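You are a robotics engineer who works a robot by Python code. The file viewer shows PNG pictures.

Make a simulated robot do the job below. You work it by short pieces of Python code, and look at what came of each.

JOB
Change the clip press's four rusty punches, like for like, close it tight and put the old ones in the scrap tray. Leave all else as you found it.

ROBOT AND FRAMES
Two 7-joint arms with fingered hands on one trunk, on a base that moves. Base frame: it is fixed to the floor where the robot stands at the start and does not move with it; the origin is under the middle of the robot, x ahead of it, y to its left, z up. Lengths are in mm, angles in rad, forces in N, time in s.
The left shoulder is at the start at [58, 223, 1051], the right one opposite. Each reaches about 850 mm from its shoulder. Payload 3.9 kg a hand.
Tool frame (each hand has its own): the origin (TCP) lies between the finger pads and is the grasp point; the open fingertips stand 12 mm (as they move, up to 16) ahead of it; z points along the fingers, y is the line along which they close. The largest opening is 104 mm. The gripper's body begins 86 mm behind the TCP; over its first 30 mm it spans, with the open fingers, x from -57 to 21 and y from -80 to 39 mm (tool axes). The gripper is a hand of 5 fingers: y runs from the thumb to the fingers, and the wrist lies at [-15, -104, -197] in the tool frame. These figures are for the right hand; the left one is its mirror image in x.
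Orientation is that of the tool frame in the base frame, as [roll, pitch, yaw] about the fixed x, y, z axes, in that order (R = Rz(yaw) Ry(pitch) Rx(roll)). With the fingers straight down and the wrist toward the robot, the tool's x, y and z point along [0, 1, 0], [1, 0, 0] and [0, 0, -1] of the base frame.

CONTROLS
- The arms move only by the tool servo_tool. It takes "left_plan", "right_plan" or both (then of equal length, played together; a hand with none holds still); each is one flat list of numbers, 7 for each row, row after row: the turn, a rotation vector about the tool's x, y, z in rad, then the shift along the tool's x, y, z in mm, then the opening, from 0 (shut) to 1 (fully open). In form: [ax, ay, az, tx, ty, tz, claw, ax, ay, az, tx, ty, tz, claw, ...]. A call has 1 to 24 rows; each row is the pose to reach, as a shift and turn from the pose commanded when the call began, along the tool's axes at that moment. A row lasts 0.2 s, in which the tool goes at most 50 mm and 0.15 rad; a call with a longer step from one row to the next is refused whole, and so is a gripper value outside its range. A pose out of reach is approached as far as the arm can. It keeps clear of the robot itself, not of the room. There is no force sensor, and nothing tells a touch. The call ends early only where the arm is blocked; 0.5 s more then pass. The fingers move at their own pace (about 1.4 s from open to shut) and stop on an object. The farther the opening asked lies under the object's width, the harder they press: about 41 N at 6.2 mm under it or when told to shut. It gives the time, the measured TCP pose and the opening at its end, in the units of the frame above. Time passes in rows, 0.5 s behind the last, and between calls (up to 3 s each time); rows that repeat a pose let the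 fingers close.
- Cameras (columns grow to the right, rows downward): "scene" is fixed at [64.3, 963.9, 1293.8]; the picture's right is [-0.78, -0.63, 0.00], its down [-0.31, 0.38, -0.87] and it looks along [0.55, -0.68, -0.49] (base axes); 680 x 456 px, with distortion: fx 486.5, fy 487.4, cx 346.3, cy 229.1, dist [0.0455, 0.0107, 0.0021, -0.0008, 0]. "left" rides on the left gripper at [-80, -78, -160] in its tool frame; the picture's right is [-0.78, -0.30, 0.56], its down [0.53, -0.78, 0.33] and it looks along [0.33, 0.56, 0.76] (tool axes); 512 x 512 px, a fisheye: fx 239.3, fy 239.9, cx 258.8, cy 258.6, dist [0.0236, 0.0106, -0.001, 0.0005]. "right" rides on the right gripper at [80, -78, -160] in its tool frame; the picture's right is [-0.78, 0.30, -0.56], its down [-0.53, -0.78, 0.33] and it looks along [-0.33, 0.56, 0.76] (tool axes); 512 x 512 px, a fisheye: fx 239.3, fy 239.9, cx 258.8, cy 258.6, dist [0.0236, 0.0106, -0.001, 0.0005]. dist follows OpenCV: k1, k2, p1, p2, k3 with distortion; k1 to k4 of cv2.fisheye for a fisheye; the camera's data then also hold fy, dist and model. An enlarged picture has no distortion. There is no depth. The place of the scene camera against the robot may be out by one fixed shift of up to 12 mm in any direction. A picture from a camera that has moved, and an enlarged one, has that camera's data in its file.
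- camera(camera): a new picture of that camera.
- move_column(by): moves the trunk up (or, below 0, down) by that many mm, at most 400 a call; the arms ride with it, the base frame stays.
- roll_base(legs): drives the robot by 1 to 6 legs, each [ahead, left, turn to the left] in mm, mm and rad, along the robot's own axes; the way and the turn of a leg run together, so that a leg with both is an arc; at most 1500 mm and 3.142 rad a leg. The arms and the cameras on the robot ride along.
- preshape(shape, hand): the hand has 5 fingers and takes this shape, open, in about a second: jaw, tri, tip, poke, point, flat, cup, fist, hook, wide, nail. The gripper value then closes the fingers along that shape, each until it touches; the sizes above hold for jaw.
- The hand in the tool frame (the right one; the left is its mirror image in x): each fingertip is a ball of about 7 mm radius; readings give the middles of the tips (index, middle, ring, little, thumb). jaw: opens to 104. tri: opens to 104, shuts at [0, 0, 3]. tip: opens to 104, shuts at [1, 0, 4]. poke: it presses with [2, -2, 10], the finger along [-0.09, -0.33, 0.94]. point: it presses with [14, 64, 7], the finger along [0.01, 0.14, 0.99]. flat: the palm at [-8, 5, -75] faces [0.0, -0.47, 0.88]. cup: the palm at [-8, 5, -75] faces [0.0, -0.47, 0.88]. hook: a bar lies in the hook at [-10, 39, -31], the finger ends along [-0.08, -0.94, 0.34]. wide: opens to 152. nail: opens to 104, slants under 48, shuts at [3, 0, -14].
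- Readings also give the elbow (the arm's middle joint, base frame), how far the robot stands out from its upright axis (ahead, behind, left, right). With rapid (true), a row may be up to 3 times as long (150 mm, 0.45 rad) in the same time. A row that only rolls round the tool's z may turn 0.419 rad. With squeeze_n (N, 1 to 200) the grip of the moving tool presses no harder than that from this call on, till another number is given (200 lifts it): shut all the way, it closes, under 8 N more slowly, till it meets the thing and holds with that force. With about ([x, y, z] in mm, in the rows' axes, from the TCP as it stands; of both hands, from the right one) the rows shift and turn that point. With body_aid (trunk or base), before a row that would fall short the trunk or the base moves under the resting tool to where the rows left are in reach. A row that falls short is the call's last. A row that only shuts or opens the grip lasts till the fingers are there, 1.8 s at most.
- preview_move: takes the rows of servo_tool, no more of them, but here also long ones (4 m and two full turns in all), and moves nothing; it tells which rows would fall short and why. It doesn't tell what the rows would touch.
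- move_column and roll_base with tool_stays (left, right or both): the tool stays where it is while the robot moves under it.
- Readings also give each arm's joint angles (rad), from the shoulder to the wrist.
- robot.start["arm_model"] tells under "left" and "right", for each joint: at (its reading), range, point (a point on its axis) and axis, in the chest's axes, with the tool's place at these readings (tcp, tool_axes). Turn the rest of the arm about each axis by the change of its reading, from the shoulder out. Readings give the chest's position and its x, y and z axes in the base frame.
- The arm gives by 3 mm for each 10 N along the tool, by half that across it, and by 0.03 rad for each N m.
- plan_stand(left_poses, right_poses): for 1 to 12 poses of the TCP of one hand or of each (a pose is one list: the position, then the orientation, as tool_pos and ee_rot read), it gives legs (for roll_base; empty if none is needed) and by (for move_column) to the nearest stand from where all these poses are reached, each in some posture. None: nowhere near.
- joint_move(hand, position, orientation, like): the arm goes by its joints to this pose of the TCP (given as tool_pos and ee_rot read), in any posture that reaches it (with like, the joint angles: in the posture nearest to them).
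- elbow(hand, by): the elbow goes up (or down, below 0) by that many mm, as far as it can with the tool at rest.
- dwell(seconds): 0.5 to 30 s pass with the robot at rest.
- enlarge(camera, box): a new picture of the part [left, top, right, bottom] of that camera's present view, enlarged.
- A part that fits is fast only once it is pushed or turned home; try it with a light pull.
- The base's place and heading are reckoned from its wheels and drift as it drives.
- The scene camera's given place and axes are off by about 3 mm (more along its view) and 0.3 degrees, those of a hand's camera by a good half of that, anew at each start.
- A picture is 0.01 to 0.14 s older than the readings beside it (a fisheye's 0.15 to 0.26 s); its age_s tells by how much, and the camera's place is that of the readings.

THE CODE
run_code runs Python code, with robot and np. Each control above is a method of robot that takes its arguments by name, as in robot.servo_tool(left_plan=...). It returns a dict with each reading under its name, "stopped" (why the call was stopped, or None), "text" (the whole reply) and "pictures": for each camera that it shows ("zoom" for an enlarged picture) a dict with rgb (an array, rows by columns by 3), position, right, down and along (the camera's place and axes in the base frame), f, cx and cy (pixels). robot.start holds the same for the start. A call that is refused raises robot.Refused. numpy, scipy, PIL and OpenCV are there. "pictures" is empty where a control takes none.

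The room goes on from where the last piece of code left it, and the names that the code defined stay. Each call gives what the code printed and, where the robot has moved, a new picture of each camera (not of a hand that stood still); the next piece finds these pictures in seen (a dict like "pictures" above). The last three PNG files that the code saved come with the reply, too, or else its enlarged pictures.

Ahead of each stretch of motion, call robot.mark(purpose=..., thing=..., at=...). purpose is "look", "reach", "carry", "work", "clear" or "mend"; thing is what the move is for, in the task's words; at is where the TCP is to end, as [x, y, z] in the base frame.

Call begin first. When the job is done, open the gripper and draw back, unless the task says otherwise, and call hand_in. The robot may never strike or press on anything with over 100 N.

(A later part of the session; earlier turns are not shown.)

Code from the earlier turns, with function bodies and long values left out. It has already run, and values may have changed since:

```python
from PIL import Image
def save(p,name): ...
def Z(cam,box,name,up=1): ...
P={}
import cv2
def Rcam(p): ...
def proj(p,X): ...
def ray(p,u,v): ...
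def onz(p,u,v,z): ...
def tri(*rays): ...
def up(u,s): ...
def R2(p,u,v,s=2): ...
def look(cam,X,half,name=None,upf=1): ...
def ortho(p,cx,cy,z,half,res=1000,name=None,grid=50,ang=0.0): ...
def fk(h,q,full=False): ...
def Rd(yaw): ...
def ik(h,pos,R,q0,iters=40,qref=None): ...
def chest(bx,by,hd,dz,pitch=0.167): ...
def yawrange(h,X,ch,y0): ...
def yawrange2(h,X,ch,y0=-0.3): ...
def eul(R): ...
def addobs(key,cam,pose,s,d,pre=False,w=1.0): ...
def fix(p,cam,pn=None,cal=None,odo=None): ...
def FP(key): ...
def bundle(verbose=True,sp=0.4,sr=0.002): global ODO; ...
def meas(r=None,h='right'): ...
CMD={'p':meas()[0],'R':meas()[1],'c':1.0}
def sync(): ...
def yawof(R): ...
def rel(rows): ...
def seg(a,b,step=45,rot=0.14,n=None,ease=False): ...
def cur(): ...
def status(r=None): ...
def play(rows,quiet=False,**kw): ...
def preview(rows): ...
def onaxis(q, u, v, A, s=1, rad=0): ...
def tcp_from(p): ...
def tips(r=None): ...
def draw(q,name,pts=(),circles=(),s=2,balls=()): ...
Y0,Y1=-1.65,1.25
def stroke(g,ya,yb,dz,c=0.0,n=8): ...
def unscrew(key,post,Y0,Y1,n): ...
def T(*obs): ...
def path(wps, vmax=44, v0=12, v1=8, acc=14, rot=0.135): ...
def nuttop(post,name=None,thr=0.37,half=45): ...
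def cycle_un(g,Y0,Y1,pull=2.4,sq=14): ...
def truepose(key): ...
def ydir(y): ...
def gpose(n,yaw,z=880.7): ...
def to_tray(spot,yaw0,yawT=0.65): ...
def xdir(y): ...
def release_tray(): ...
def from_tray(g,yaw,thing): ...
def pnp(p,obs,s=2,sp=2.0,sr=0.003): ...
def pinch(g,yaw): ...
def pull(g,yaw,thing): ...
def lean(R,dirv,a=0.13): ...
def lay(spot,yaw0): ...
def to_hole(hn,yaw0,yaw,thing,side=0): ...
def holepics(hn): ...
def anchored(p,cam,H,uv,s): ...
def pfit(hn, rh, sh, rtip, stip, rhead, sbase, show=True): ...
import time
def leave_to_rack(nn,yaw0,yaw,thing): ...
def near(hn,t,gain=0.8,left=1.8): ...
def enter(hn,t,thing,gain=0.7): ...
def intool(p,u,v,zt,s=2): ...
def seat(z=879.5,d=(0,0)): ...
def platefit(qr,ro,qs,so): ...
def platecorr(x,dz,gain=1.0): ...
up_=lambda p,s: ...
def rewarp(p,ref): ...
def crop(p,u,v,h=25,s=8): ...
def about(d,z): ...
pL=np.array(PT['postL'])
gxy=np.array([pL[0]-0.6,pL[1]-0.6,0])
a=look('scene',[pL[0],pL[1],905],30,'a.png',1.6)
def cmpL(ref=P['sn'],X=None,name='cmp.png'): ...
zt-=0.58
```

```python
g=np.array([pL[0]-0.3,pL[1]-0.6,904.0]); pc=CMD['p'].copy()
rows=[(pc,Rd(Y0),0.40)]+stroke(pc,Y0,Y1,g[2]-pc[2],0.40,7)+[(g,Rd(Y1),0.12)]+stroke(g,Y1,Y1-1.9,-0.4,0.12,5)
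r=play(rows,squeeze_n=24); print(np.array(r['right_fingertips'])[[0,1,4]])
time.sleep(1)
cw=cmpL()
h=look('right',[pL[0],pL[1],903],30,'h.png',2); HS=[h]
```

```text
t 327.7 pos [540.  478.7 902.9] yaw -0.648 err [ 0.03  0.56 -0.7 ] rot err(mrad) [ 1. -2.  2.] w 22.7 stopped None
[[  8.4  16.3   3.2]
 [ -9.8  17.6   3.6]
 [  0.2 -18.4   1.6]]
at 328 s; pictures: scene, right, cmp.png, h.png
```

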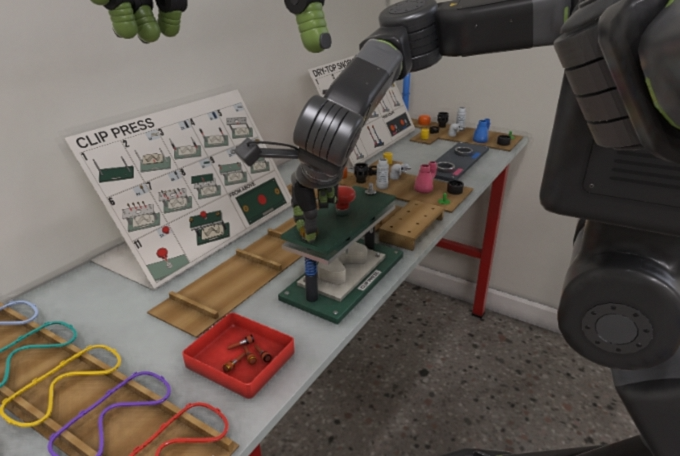

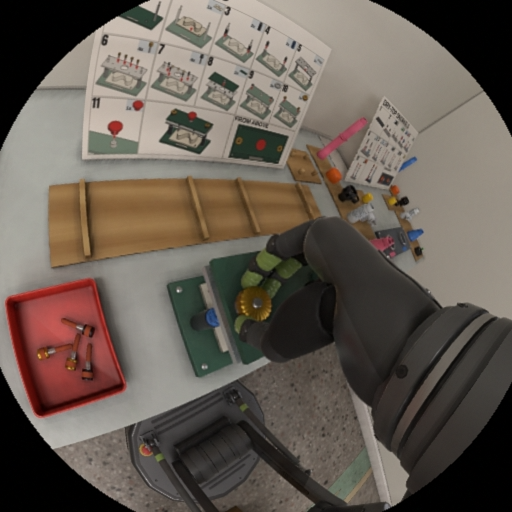

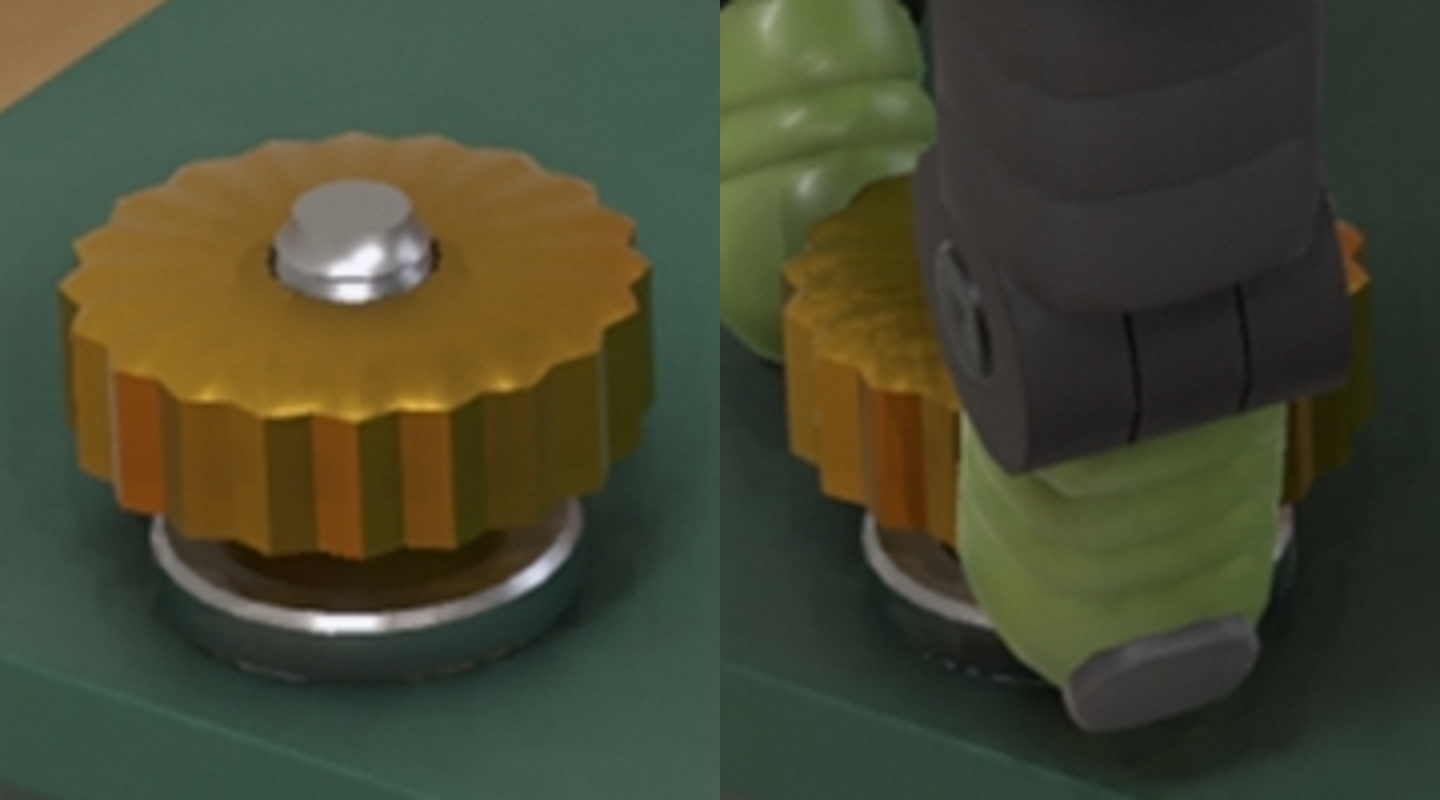

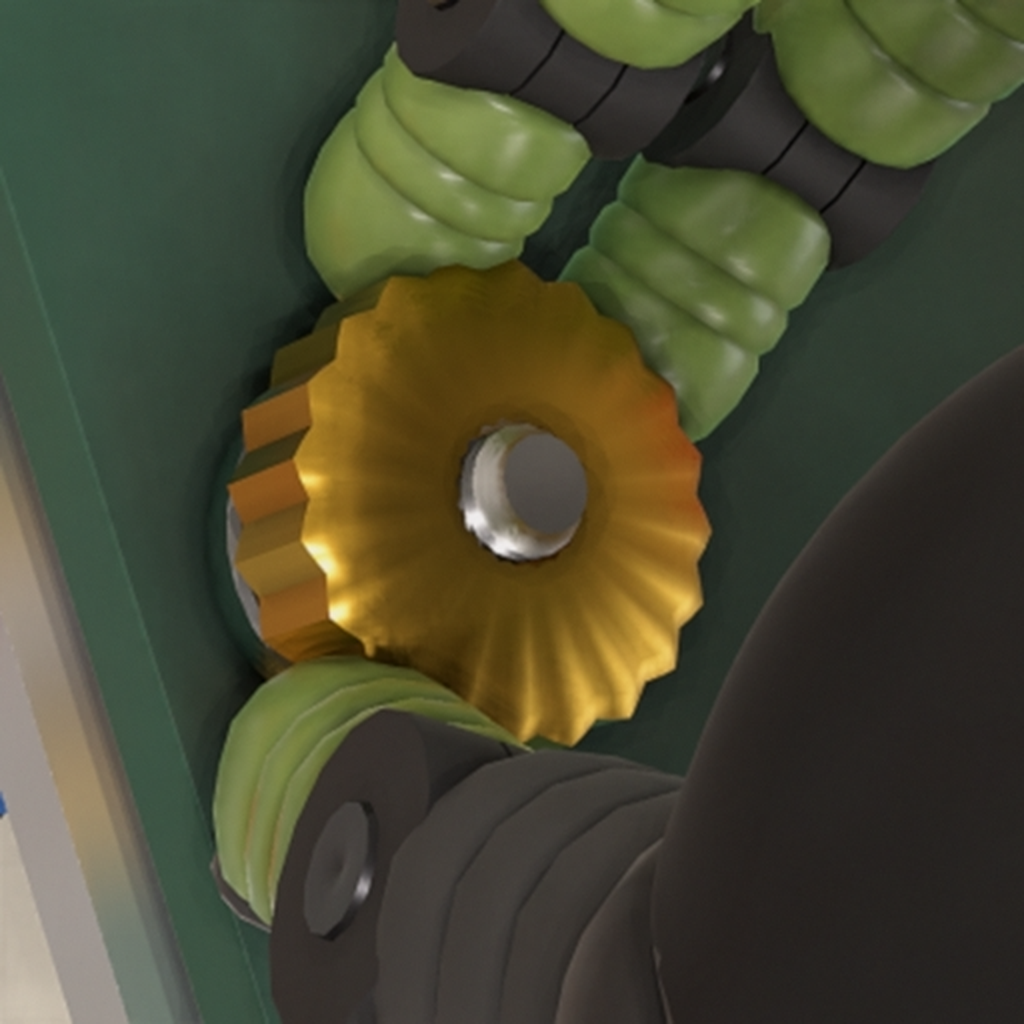

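```python
from scipy.ndimage import map_coordinates
def phase(h,post,ztop=904.6,dbg=None):
    q=fix(h,'right'); im=cv2.GaussianBlur(h['rgb'].astype(float),(0,0),0.7); gold=(im[...,0]-im[...,1]*0.95)/(im.sum(2)+1)+ (im[...,0]-im[...,2])/(im.sum(2)+1)*0.3
    tp,R=tcp_from(h); ax=np.arctan2(R[1,0],R[0,0])
    # arc on the side away from the camera (tool -x), free of fingers
    T=ax+np.pi+np.linspace(-0.55,1.0,240)*(1 if np.cross(R[:,0],-R[:,1])[2]<0 else -1)
    rr=np.linspace(11,18,71)
    X=np.array(post[:2])[None,None]+rr[None,:,None]*np.stack([np.cos(T),np.sin(T)],1)[:,None]
    uv=proj(q,np.c_[X.reshape(-1,2),np.full(X.size//2,ztop-1.2)])
    G=map_coordinates(gold,[uv[:,1],uv[:,0]],order=1).reshape(len(T),len(rr))
    if dbg: Image.fromarray(np.clip((G.T+0.1)*600,0,255).astype('uint8')).resize((960,284)).save(dbg)
    lo=np.median(G[:,-5:]); hi=np.median(G[:,:5]); e=rr[0]+0.1*(G>(lo+hi)/2).sum(1)
    res=[]
    for n in (18,20,22,24):
        A=np.c_[np.ones_like(T),np.cos(T),np.sin(T),np.cos(n*T),np.sin(n*T)]; c=np.linalg.lstsq(A,e,rcond=None)[0]
        res.append((n,round(float(np.hypot(c[3],c[4])),2),round(float(np.arctan2(c[4],c[3])/n%(2*np.pi/n)),3)))
    return res
print(phase(h,pL,dbg='g.png'))
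```

```text
[(18, 0.31, 0.33), (20, 0.39, 0.052), (22, 0.22, 0.113), (24, 0.03, 0.019)]
at 328 s; pictures: g.png
```

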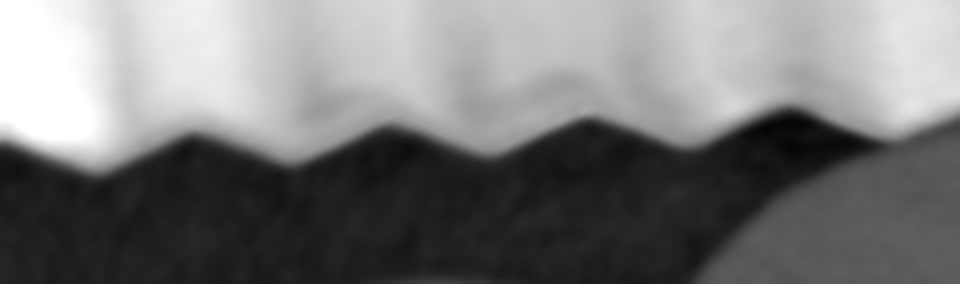

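```python
from scipy import ndimage as ndi
def phase(h,post,ztop=905.0,dbg=None):
    q=fix(h,'right'); im=cv2.GaussianBlur(h['rgb'].astype(float),(0,0),0.7); S=im.sum(2)+1
    gold=(im[...,0]-im[...,1]*0.95)/S+(im[...,0]-im[...,2])/S*0.3
    u0,v0=proj(q,[post[0],post[1],ztop+1]); vv,uu=np.mgrid[:gold.shape[0],:gold.shape[1]]
    m=((im[...,0]-im[...,2])/S<0.25)&(np.hypot(uu-u0,vv-v0)<62); m=ndi.binary_fill_holes(ndi.binary_closing(m,iterations=3)); L,n=ndi.label(m)
    k=1+np.argmax(ndi.sum(m,L,range(1,n+1))); cv,cu=ndi.center_of_mass(L==k); c=onz(q,cu,cv,ztop+0.3)
    tp,R=tcp_from(h); ax=np.arctan2(R[1,0],R[0,0])
    T=ax+np.pi+np.linspace(-0.55,0.71,200)*(1 if np.cross(R[:,0],-R[:,1])[2]<0 else -1); rr=np.linspace(11,18,71)
    X=c[:2][None,None]+rr[None,:,None]*np.stack([np.cos(T),np.sin(T)],1)[:,None]
    uv=proj(q,np.c_[X.reshape(-1,2),np.full(X.size//2,ztop-1.0)])
    G=map_coordinates(gold,[uv[:,1],uv[:,0]],order=1).reshape(len(T),len(rr))
    if dbg: Image.fromarray(np.clip((G.T+0.1)*600,0,255).astype('uint8')).resize((960,284)).save(dbg)
    lo=np.median(G[:,-5:]); hi=np.median(G[:,:5]); e=rr[0]+0.1*(G>(lo+hi)/2).sum(1)
    A=np.c_[np.ones_like(T),T-T.mean(),np.cos(20*T),np.sin(20*T)]; k=np.linalg.lstsq(A,e,rcond=None)[0]
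    return dict(amp=round(float(np.hypot(k[2],k[3])),2),world=round(float(np.arctan2(k[3],k[2])/20%(np.pi/10)),3),c=c.round(1).tolist(),rad=round(float(k[0]),2))
def step(g,y,post,n=1,sq=24):
    y0=yawof(CMD['R']); y0+=2*np.pi*np.round((y-y0)/(2*np.pi))
    r=play([(g,Rd(y0+(y-y0)*t),0.12) for t in np.arange(1,n+1)/n],squeeze_n=sq); time.sleep(0.6)
    h=look('right',[post[0],post[1],903],30,'h.png',2); HS.append(h)
    print('  ',np.array(r['right_fingertips'])[[0,1,4]].tolist(),phase(h,post)); return h
print(phase(h,pL))
gT=CMD['p'].copy()
h=step(gT,-0.85,pL)
```

```text
{'amp': 0.38, 'world': 0.019, 'c': [540.9, 479.0, 905.3], 'rad': 14.81}
t 328.4 pos [540.1 478.9 902.7] yaw -0.845 err [ 0.13  0.76 -0.9 ] rot err(mrad) [-1. -2.  5.] w 22.3 stopped None
   [[8.4, 16.3, 3.2], [-9.8, 17.6, 3.6], [0.2, -18.4, 1.6]] {'amp': 0.39, 'world': 0.13, 'c': [539.9, 479.1, 905.3], 'rad': 14.76}
at 328 s; pictures: scene, right, h.png
```

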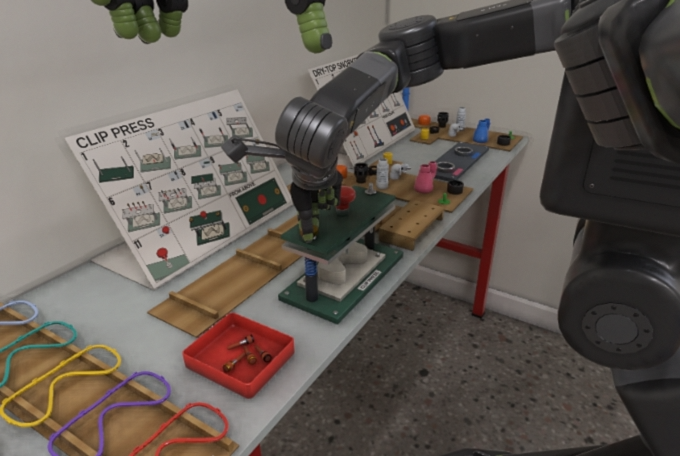

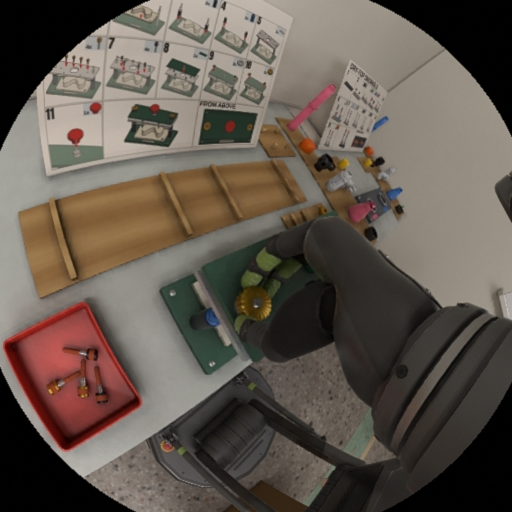

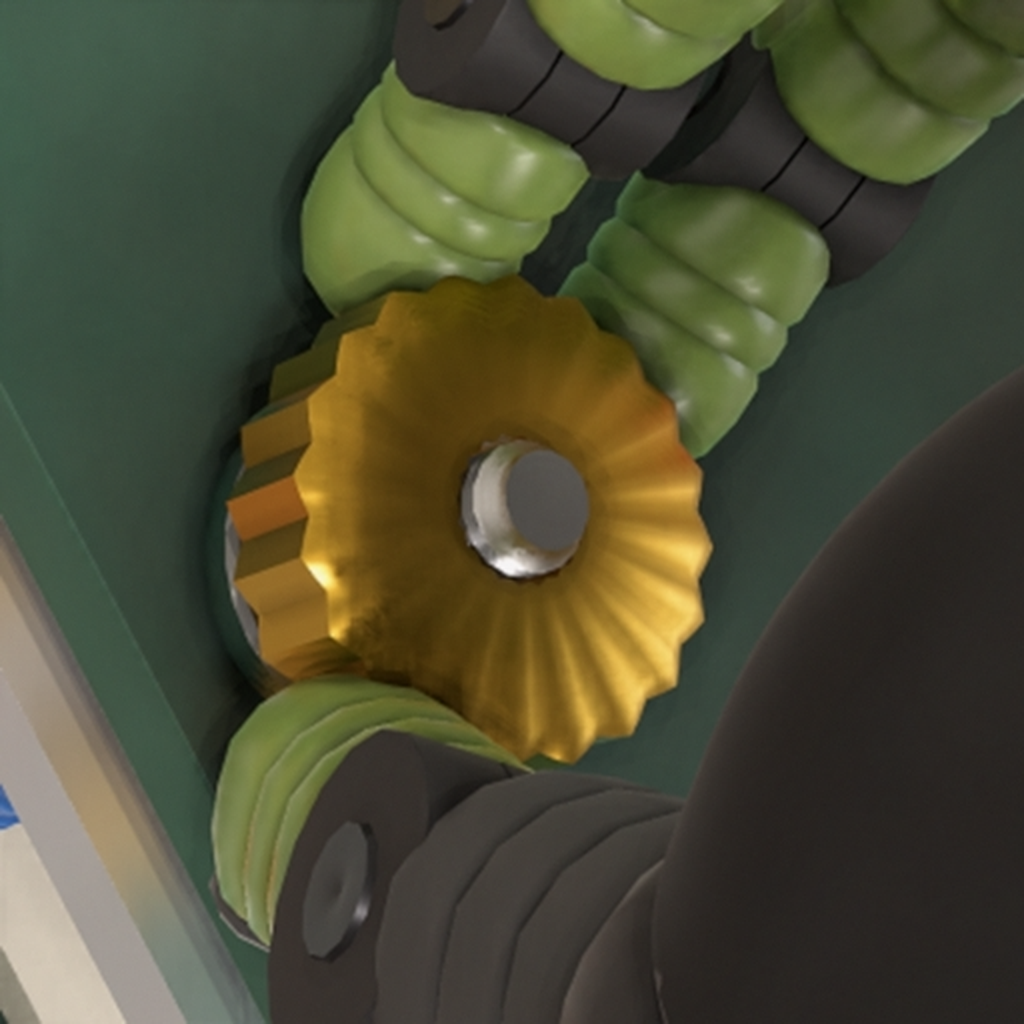

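```python
h=step(gT,-1.25,pL); print('if following',round((0.130-0.4)%(np.pi/10),3))
cw=cmpL()
```

```text
t 329.2 pos [541.4 479.7 903. ] yaw -1.246 err [ 1.43  1.56 -0.6 ] rot err(mrad) [-1. -5.  4.] w 22.2 stopped None
   [[8.0, 17.6, 3.0], [-9.8, 17.6, 3.6], [0.2, -18.4, 1.6]] {'amp': 0.38, 'world': 0.048, 'c': [540.5, 478.6, 905.3], 'rad': 14.63}
if following 0.044
at 329 s; pictures: scene, right, h.png, cmp.png
```

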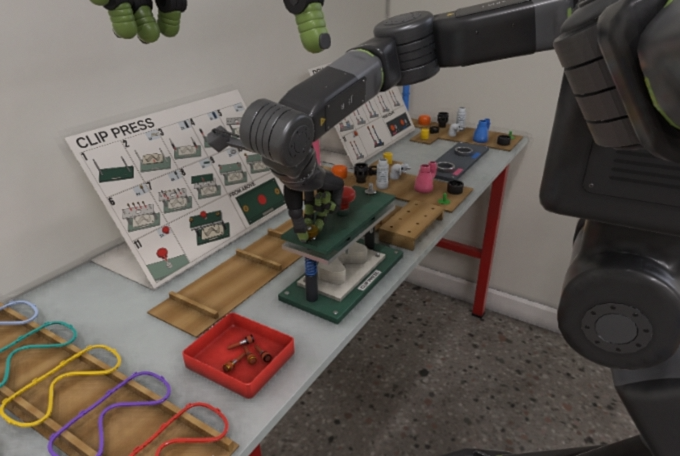

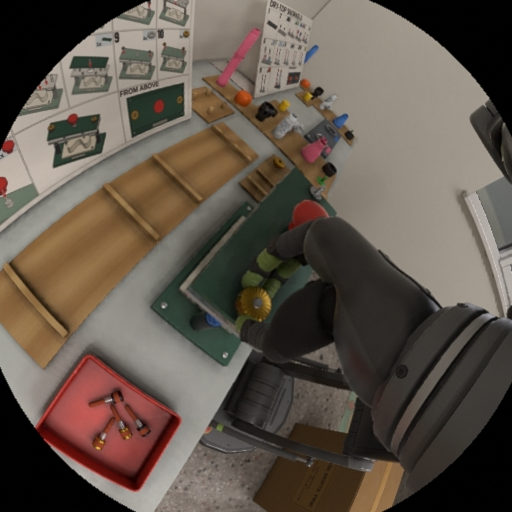

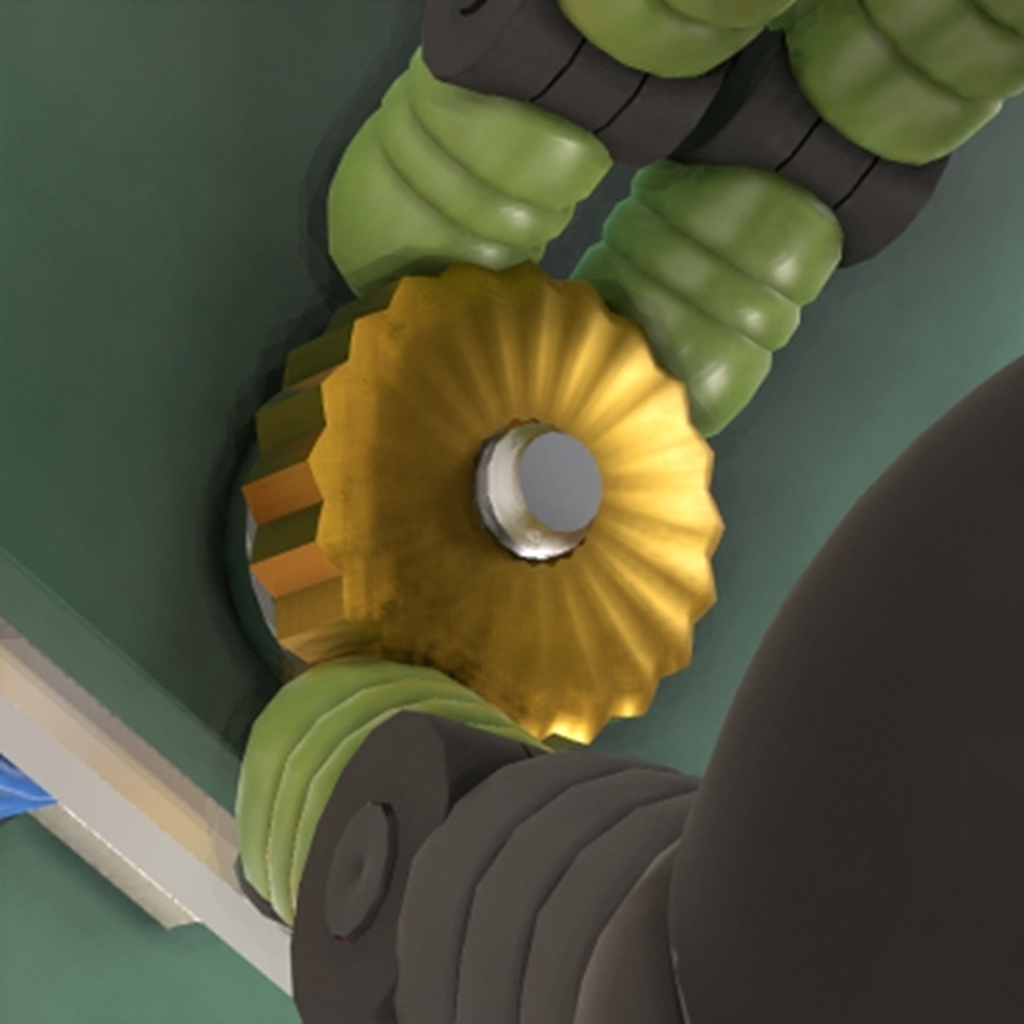

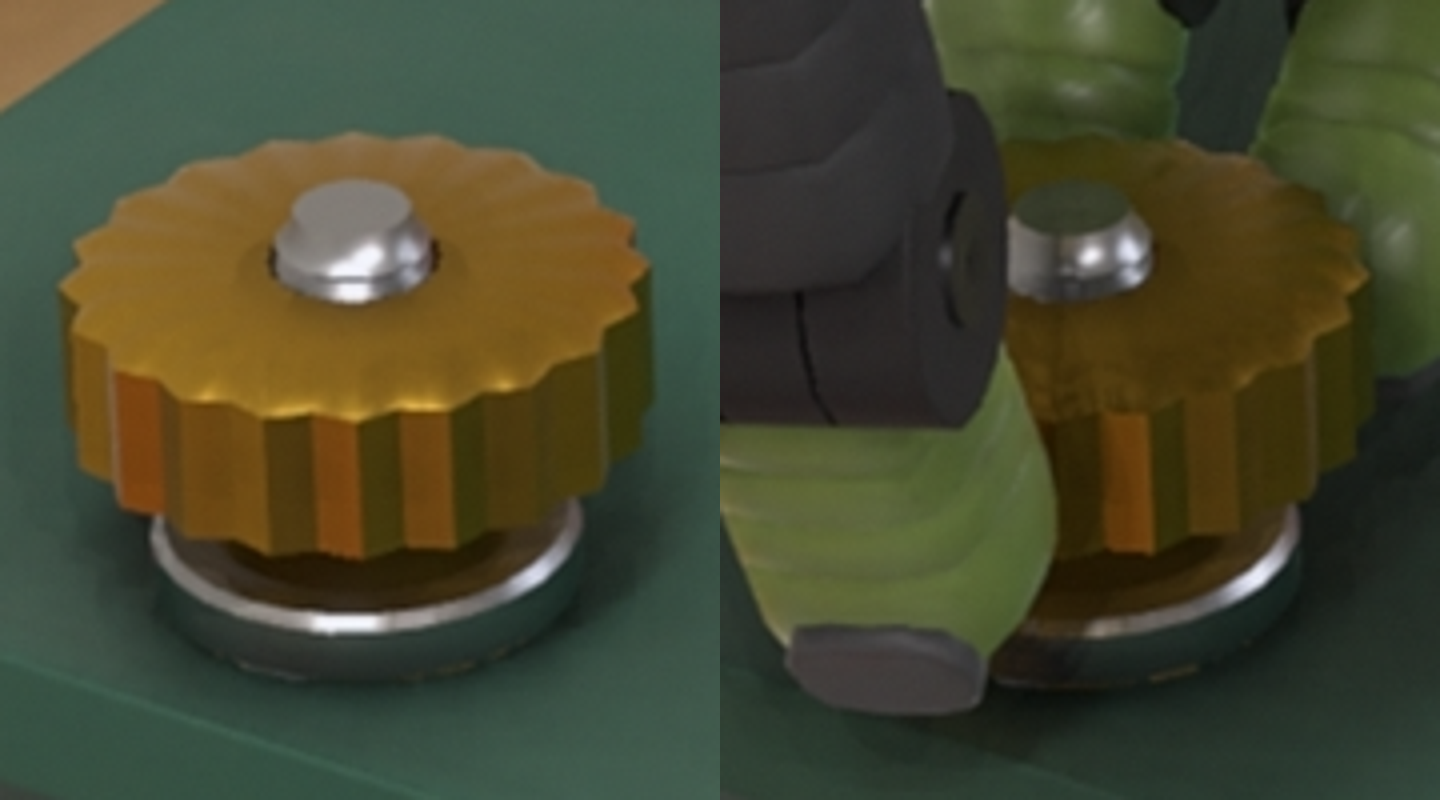

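```python
h=step(gT,-1.65,pL,n=2); print('if following',round((0.048-0.4)%(np.pi/10),3))
cw=cmpL()
```

```text
t 330.0 pos [541.9 479.2 903.1] yaw -1.652 err [ 1.93  1.06 -0.5 ] rot err(mrad) [-2. -5. -2.] w 22.2 stopped None
   [[8.0, 17.6, 3.0], [-9.8, 17.6, 3.6], [0.2, -18.4, 1.6]] {'amp': 0.37, 'world': 0.293, 'c': [538.8, 478.6, 905.3], 'rad': 14.51}
if following 0.276
at 330 s; pictures: scene, right, h.png, cmp.png
```

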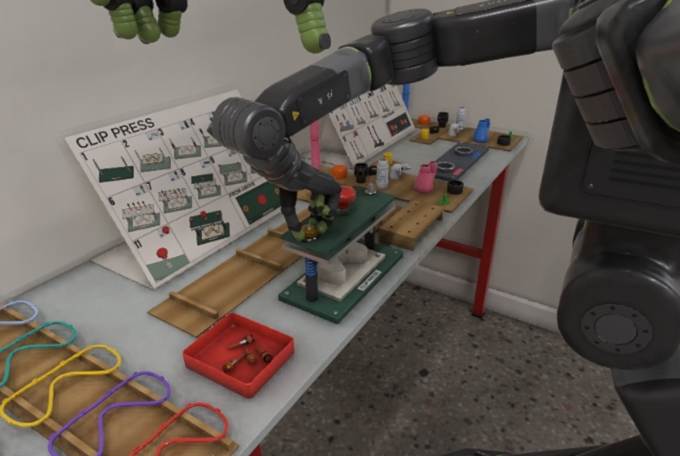

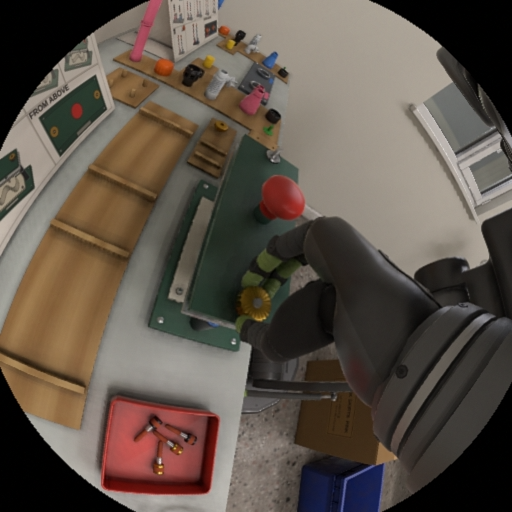

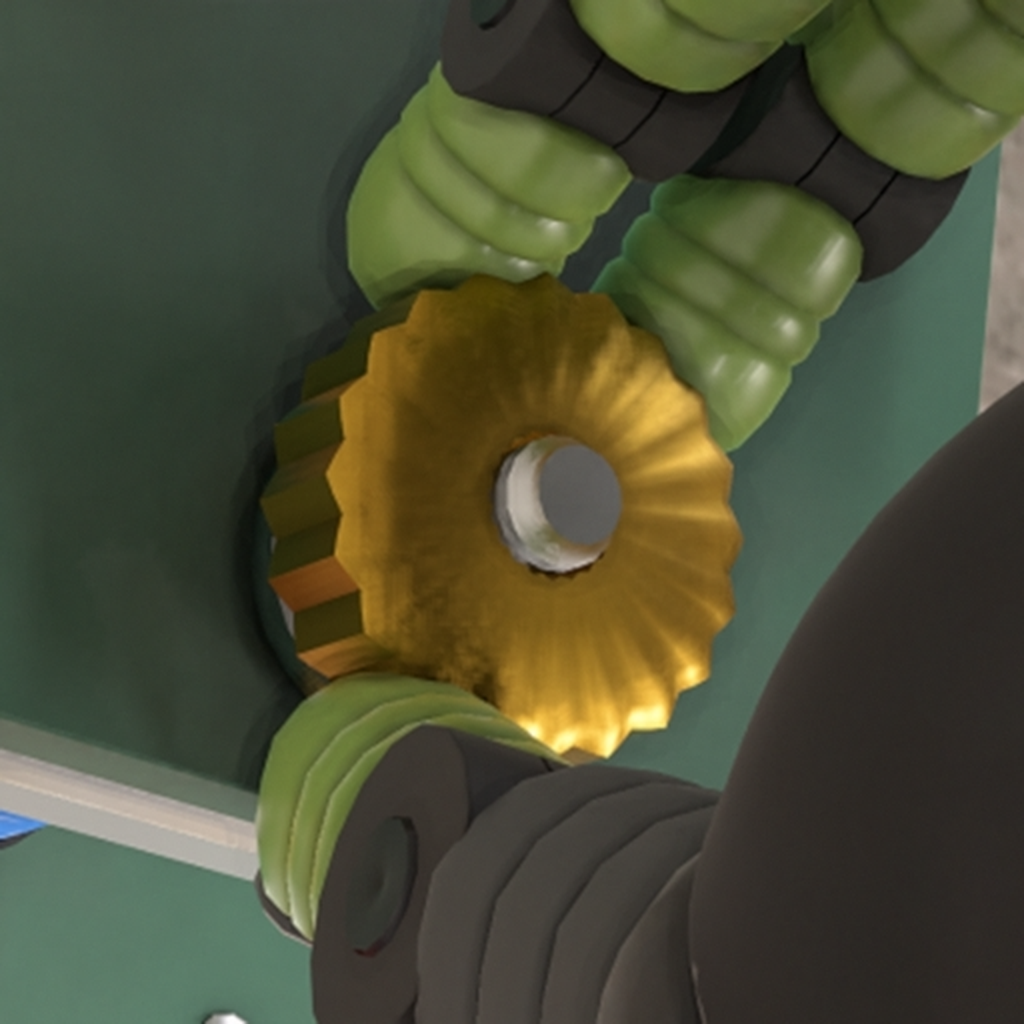

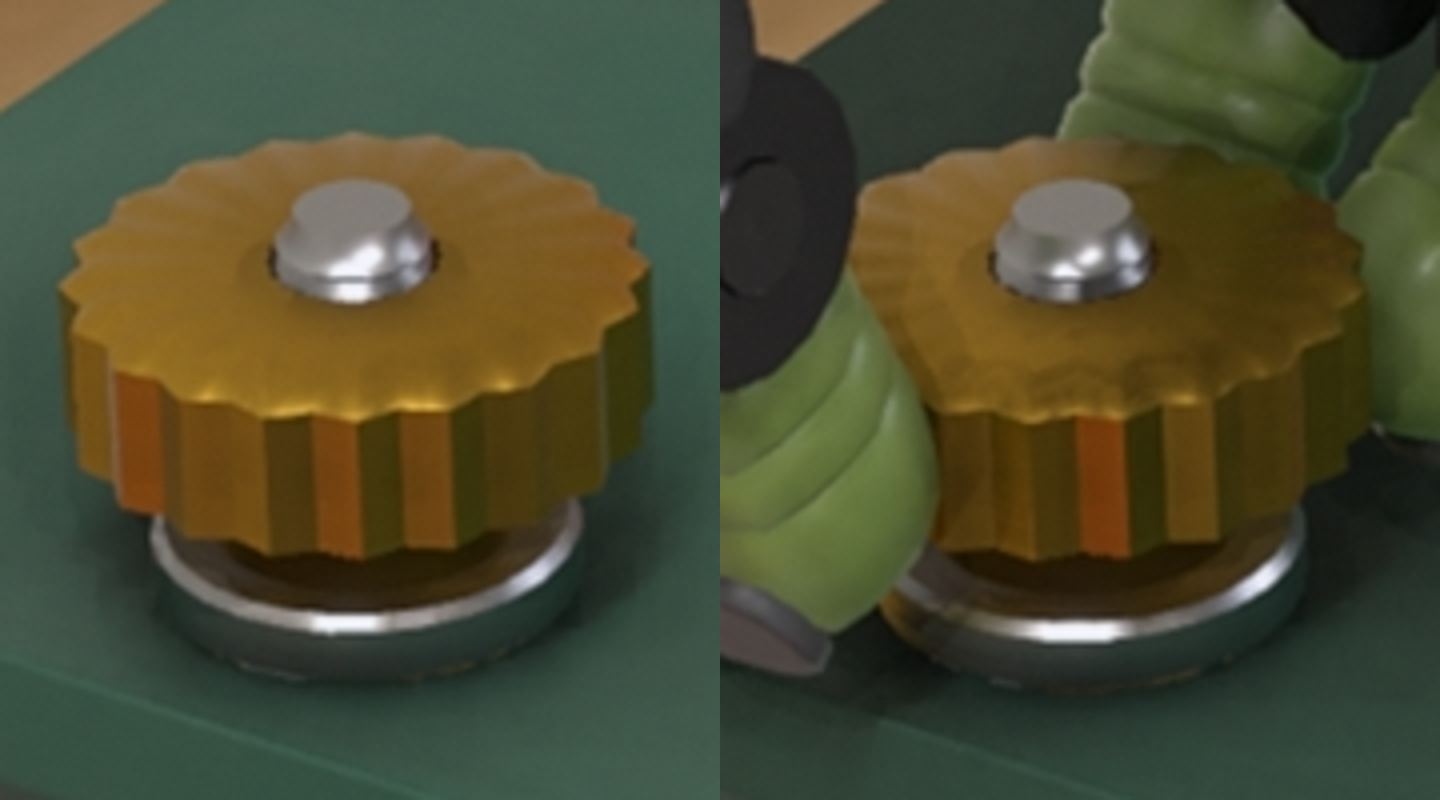

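```python
g=np.array([pL[0]-0.3,pL[1]-0.6,903.6]); pc=CMD['p'].copy(); Yb=-0.05
rows=[(pc,Rd(Y0),0.40)]+stroke(pc,Y0,Yb,0,0.40,4)+[(g,Rd(Yb),0.12)]
r=play(rows,squeeze_n=24); time.sleep(0.5)
h=look('right',[pL[0],pL[1],903],30,'h0.png',2); ph0=phase(h,pL); print(np.array(r['right_fingertips'])[[0,1,4]].tolist(),ph0)
gT=g.copy()
h=step(gT,Yb-0.4,pL,n=2); print('if following',round((ph0['world']-0.4)%(np.pi/10),3))
```

```text
t 333.5 pos [540.4 479.  902.4] yaw -0.050 err [ 0.43  0.86 -1.2 ] rot err(mrad) [-3. -3.  0.] w 22.2 stopped None
[[8.6, 17.1, 4.1], [-9.3, 17.6, 4.1], [-0.2, -18.2, 1.9]] {'amp': 0.38, 'world': 0.275, 'c': [541.0, 478.1, 905.3], 'rad': 14.82}
t 334.5 pos [540.6 479.2 902.3] yaw -0.449 err [ 0.63  1.06 -1.3 ] rot err(mrad) [1. 0. 1.] w 20.4 stopped None
   [[9.5, 15.7, 2.3], [-8.1, 17.9, 4.4], [-1.5, -17.5, 2.3]] {'amp': 0.39, 'world': 0.262, 'c': [539.6, 478.0, 905.3], 'rad': 14.72}
if following 0.189
at 334 s; pictures: scene, right, h0.png, h.png
```

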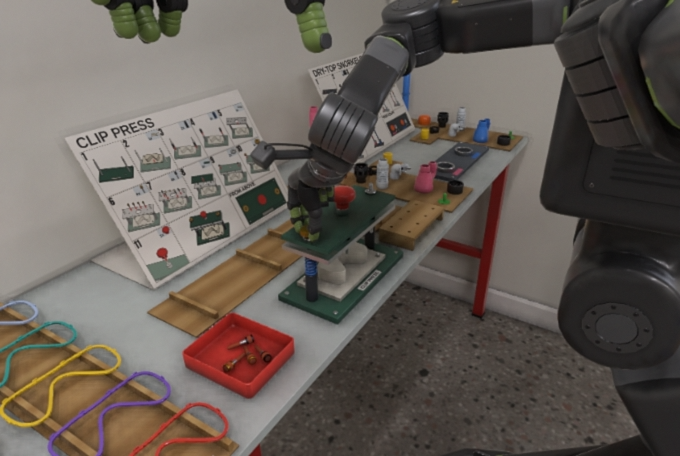

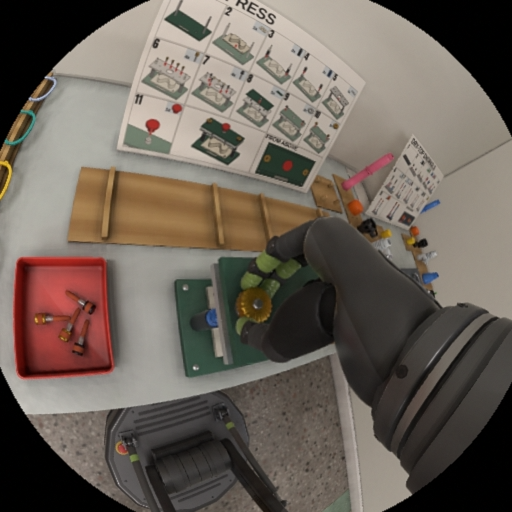

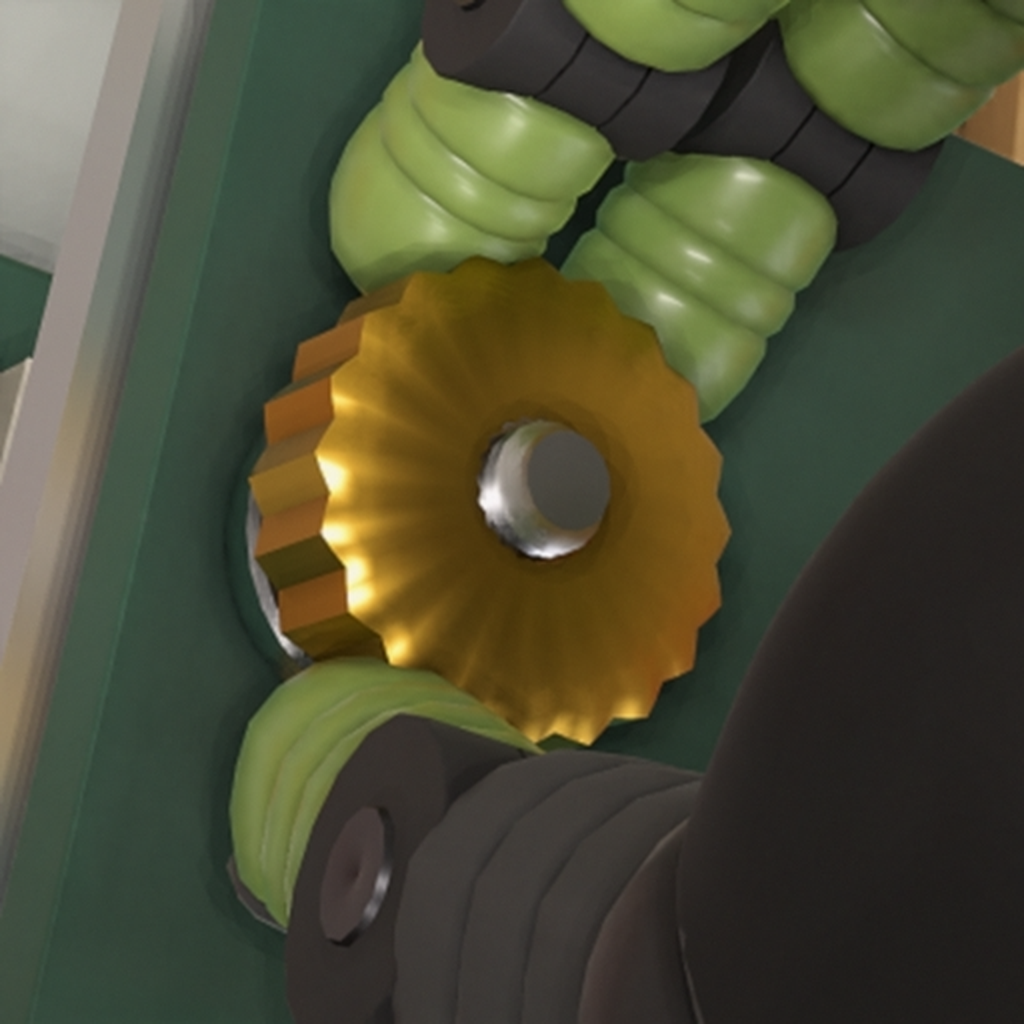

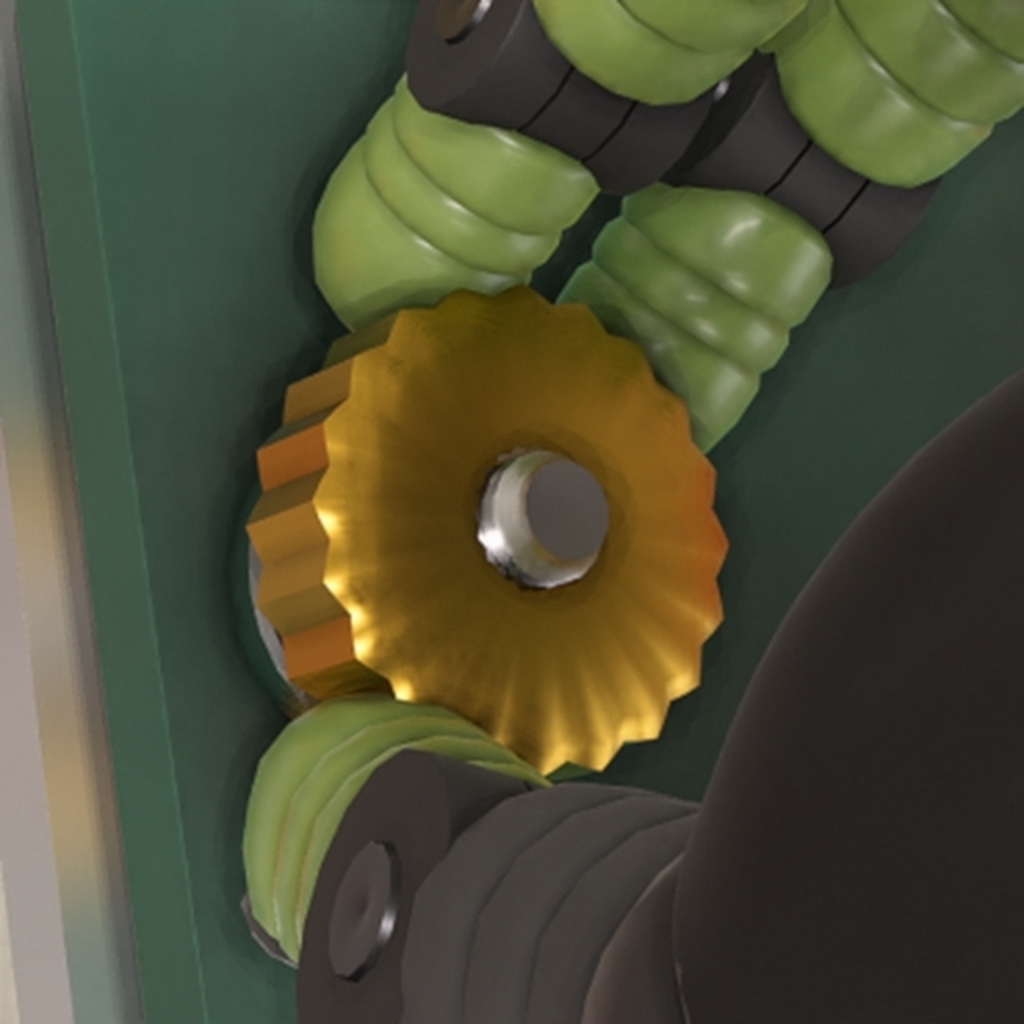

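```python
h=step(gT,Yb-0.6,pL,n=2); print('if following',round((0.262-0.2)%(np.pi/10),3))
cw=cmpL()
```

```text
t 335.3 pos [541.4 479.2 903. ] yaw -0.645 err [ 1.43  1.06 -0.6 ] rot err(mrad) [-4. -7.  5.] w 19.1 stopped None
   [[9.0, 15.8, 4.3], [-7.2, 18.3, 4.1], [-1.4, -19.2, 2.1]] {'amp': 0.4, 'world': 0.135, 'c': [540.8, 478.0, 905.3], 'rad': 14.8}
if following 0.062
at 335 s; pictures: scene, right, h.png, cmp.png
```

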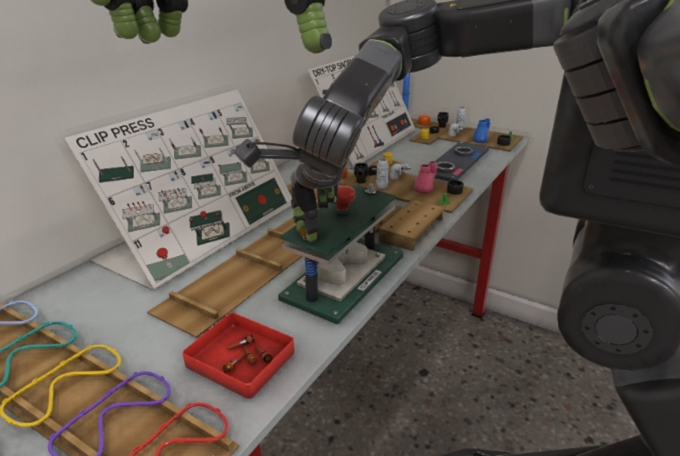

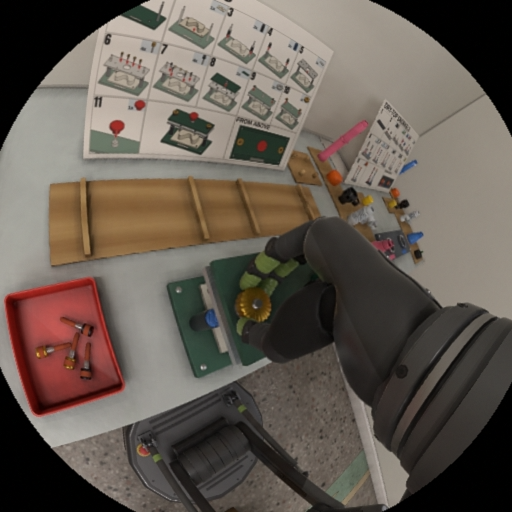

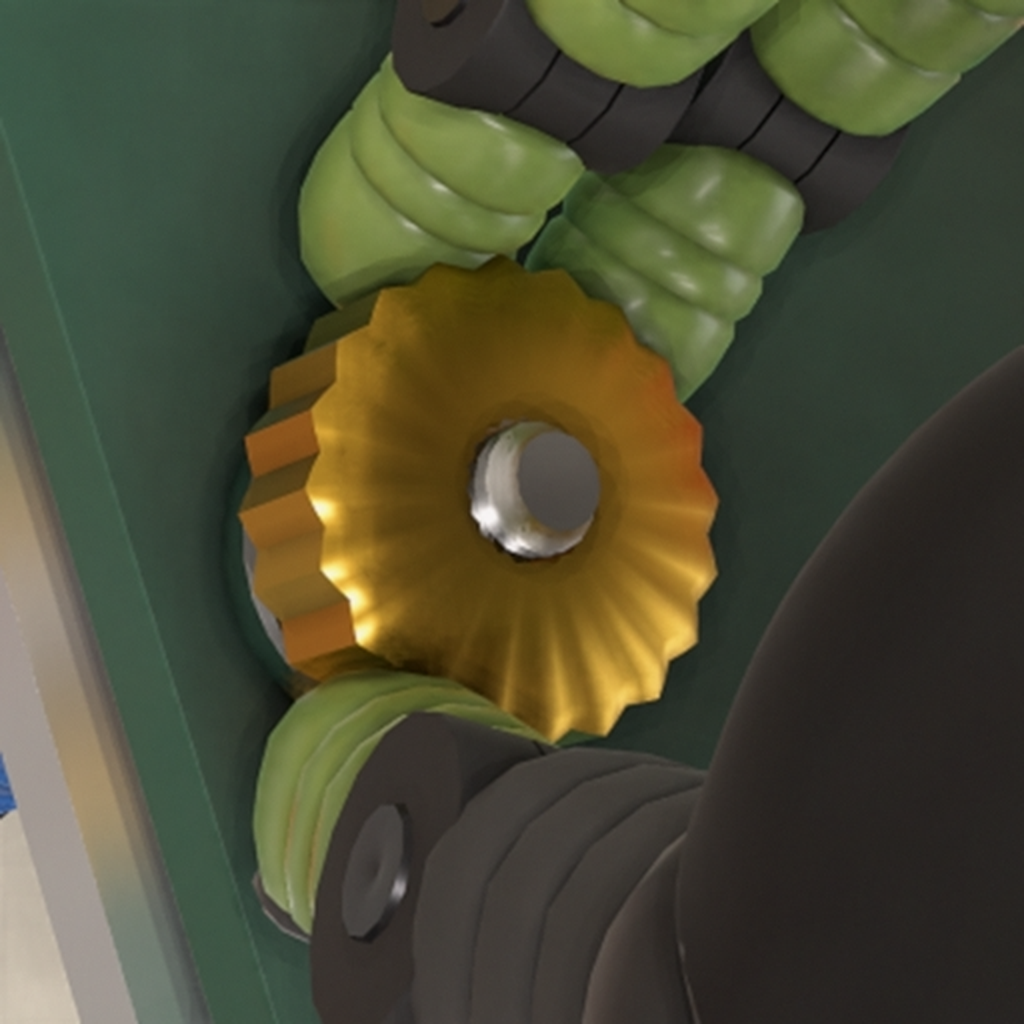

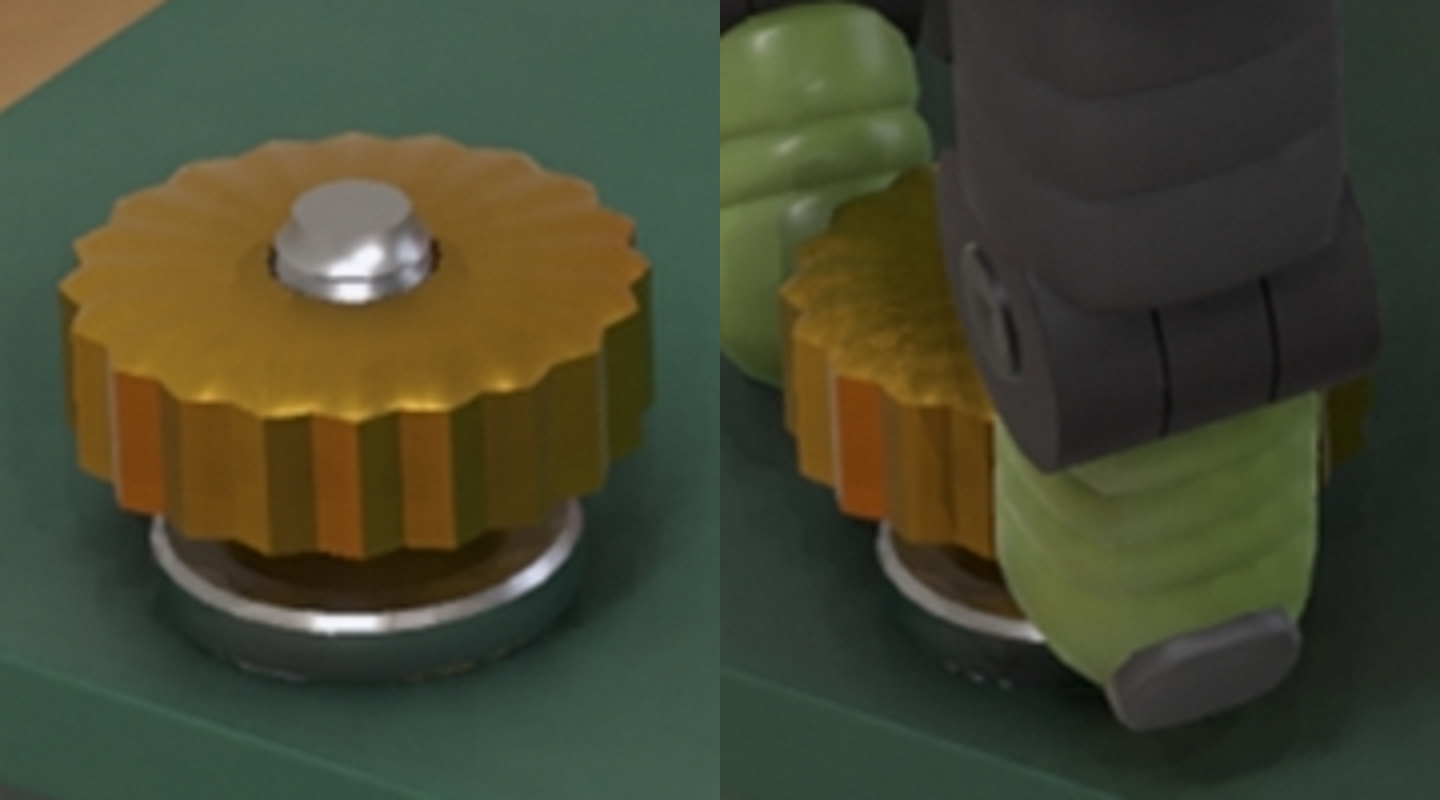

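```python
h=step(gT,Yb-0.8,pL,n=2); print('if following',round((0.135-0.2)%(np.pi/10),3))
cw=cmpL()
```

```text
t 336.1 pos [541.4 478.8 903. ] yaw -0.843 err [ 1.43  0.66 -0.6 ] rot err(mrad) [-6. -6.  7.] w 19.1 stopped None
   [[10.4, 15.7, 4.5], [-8.3, 18.4, 3.9], [0.4, -18.6, 2.3]] {'amp': 0.38, 'world': 0.193, 'c': [540.2, 478.2, 905.3], 'rad': 14.7}
if following 0.249
at 336 s; pictures: scene, right, h.png, cmp.png
```

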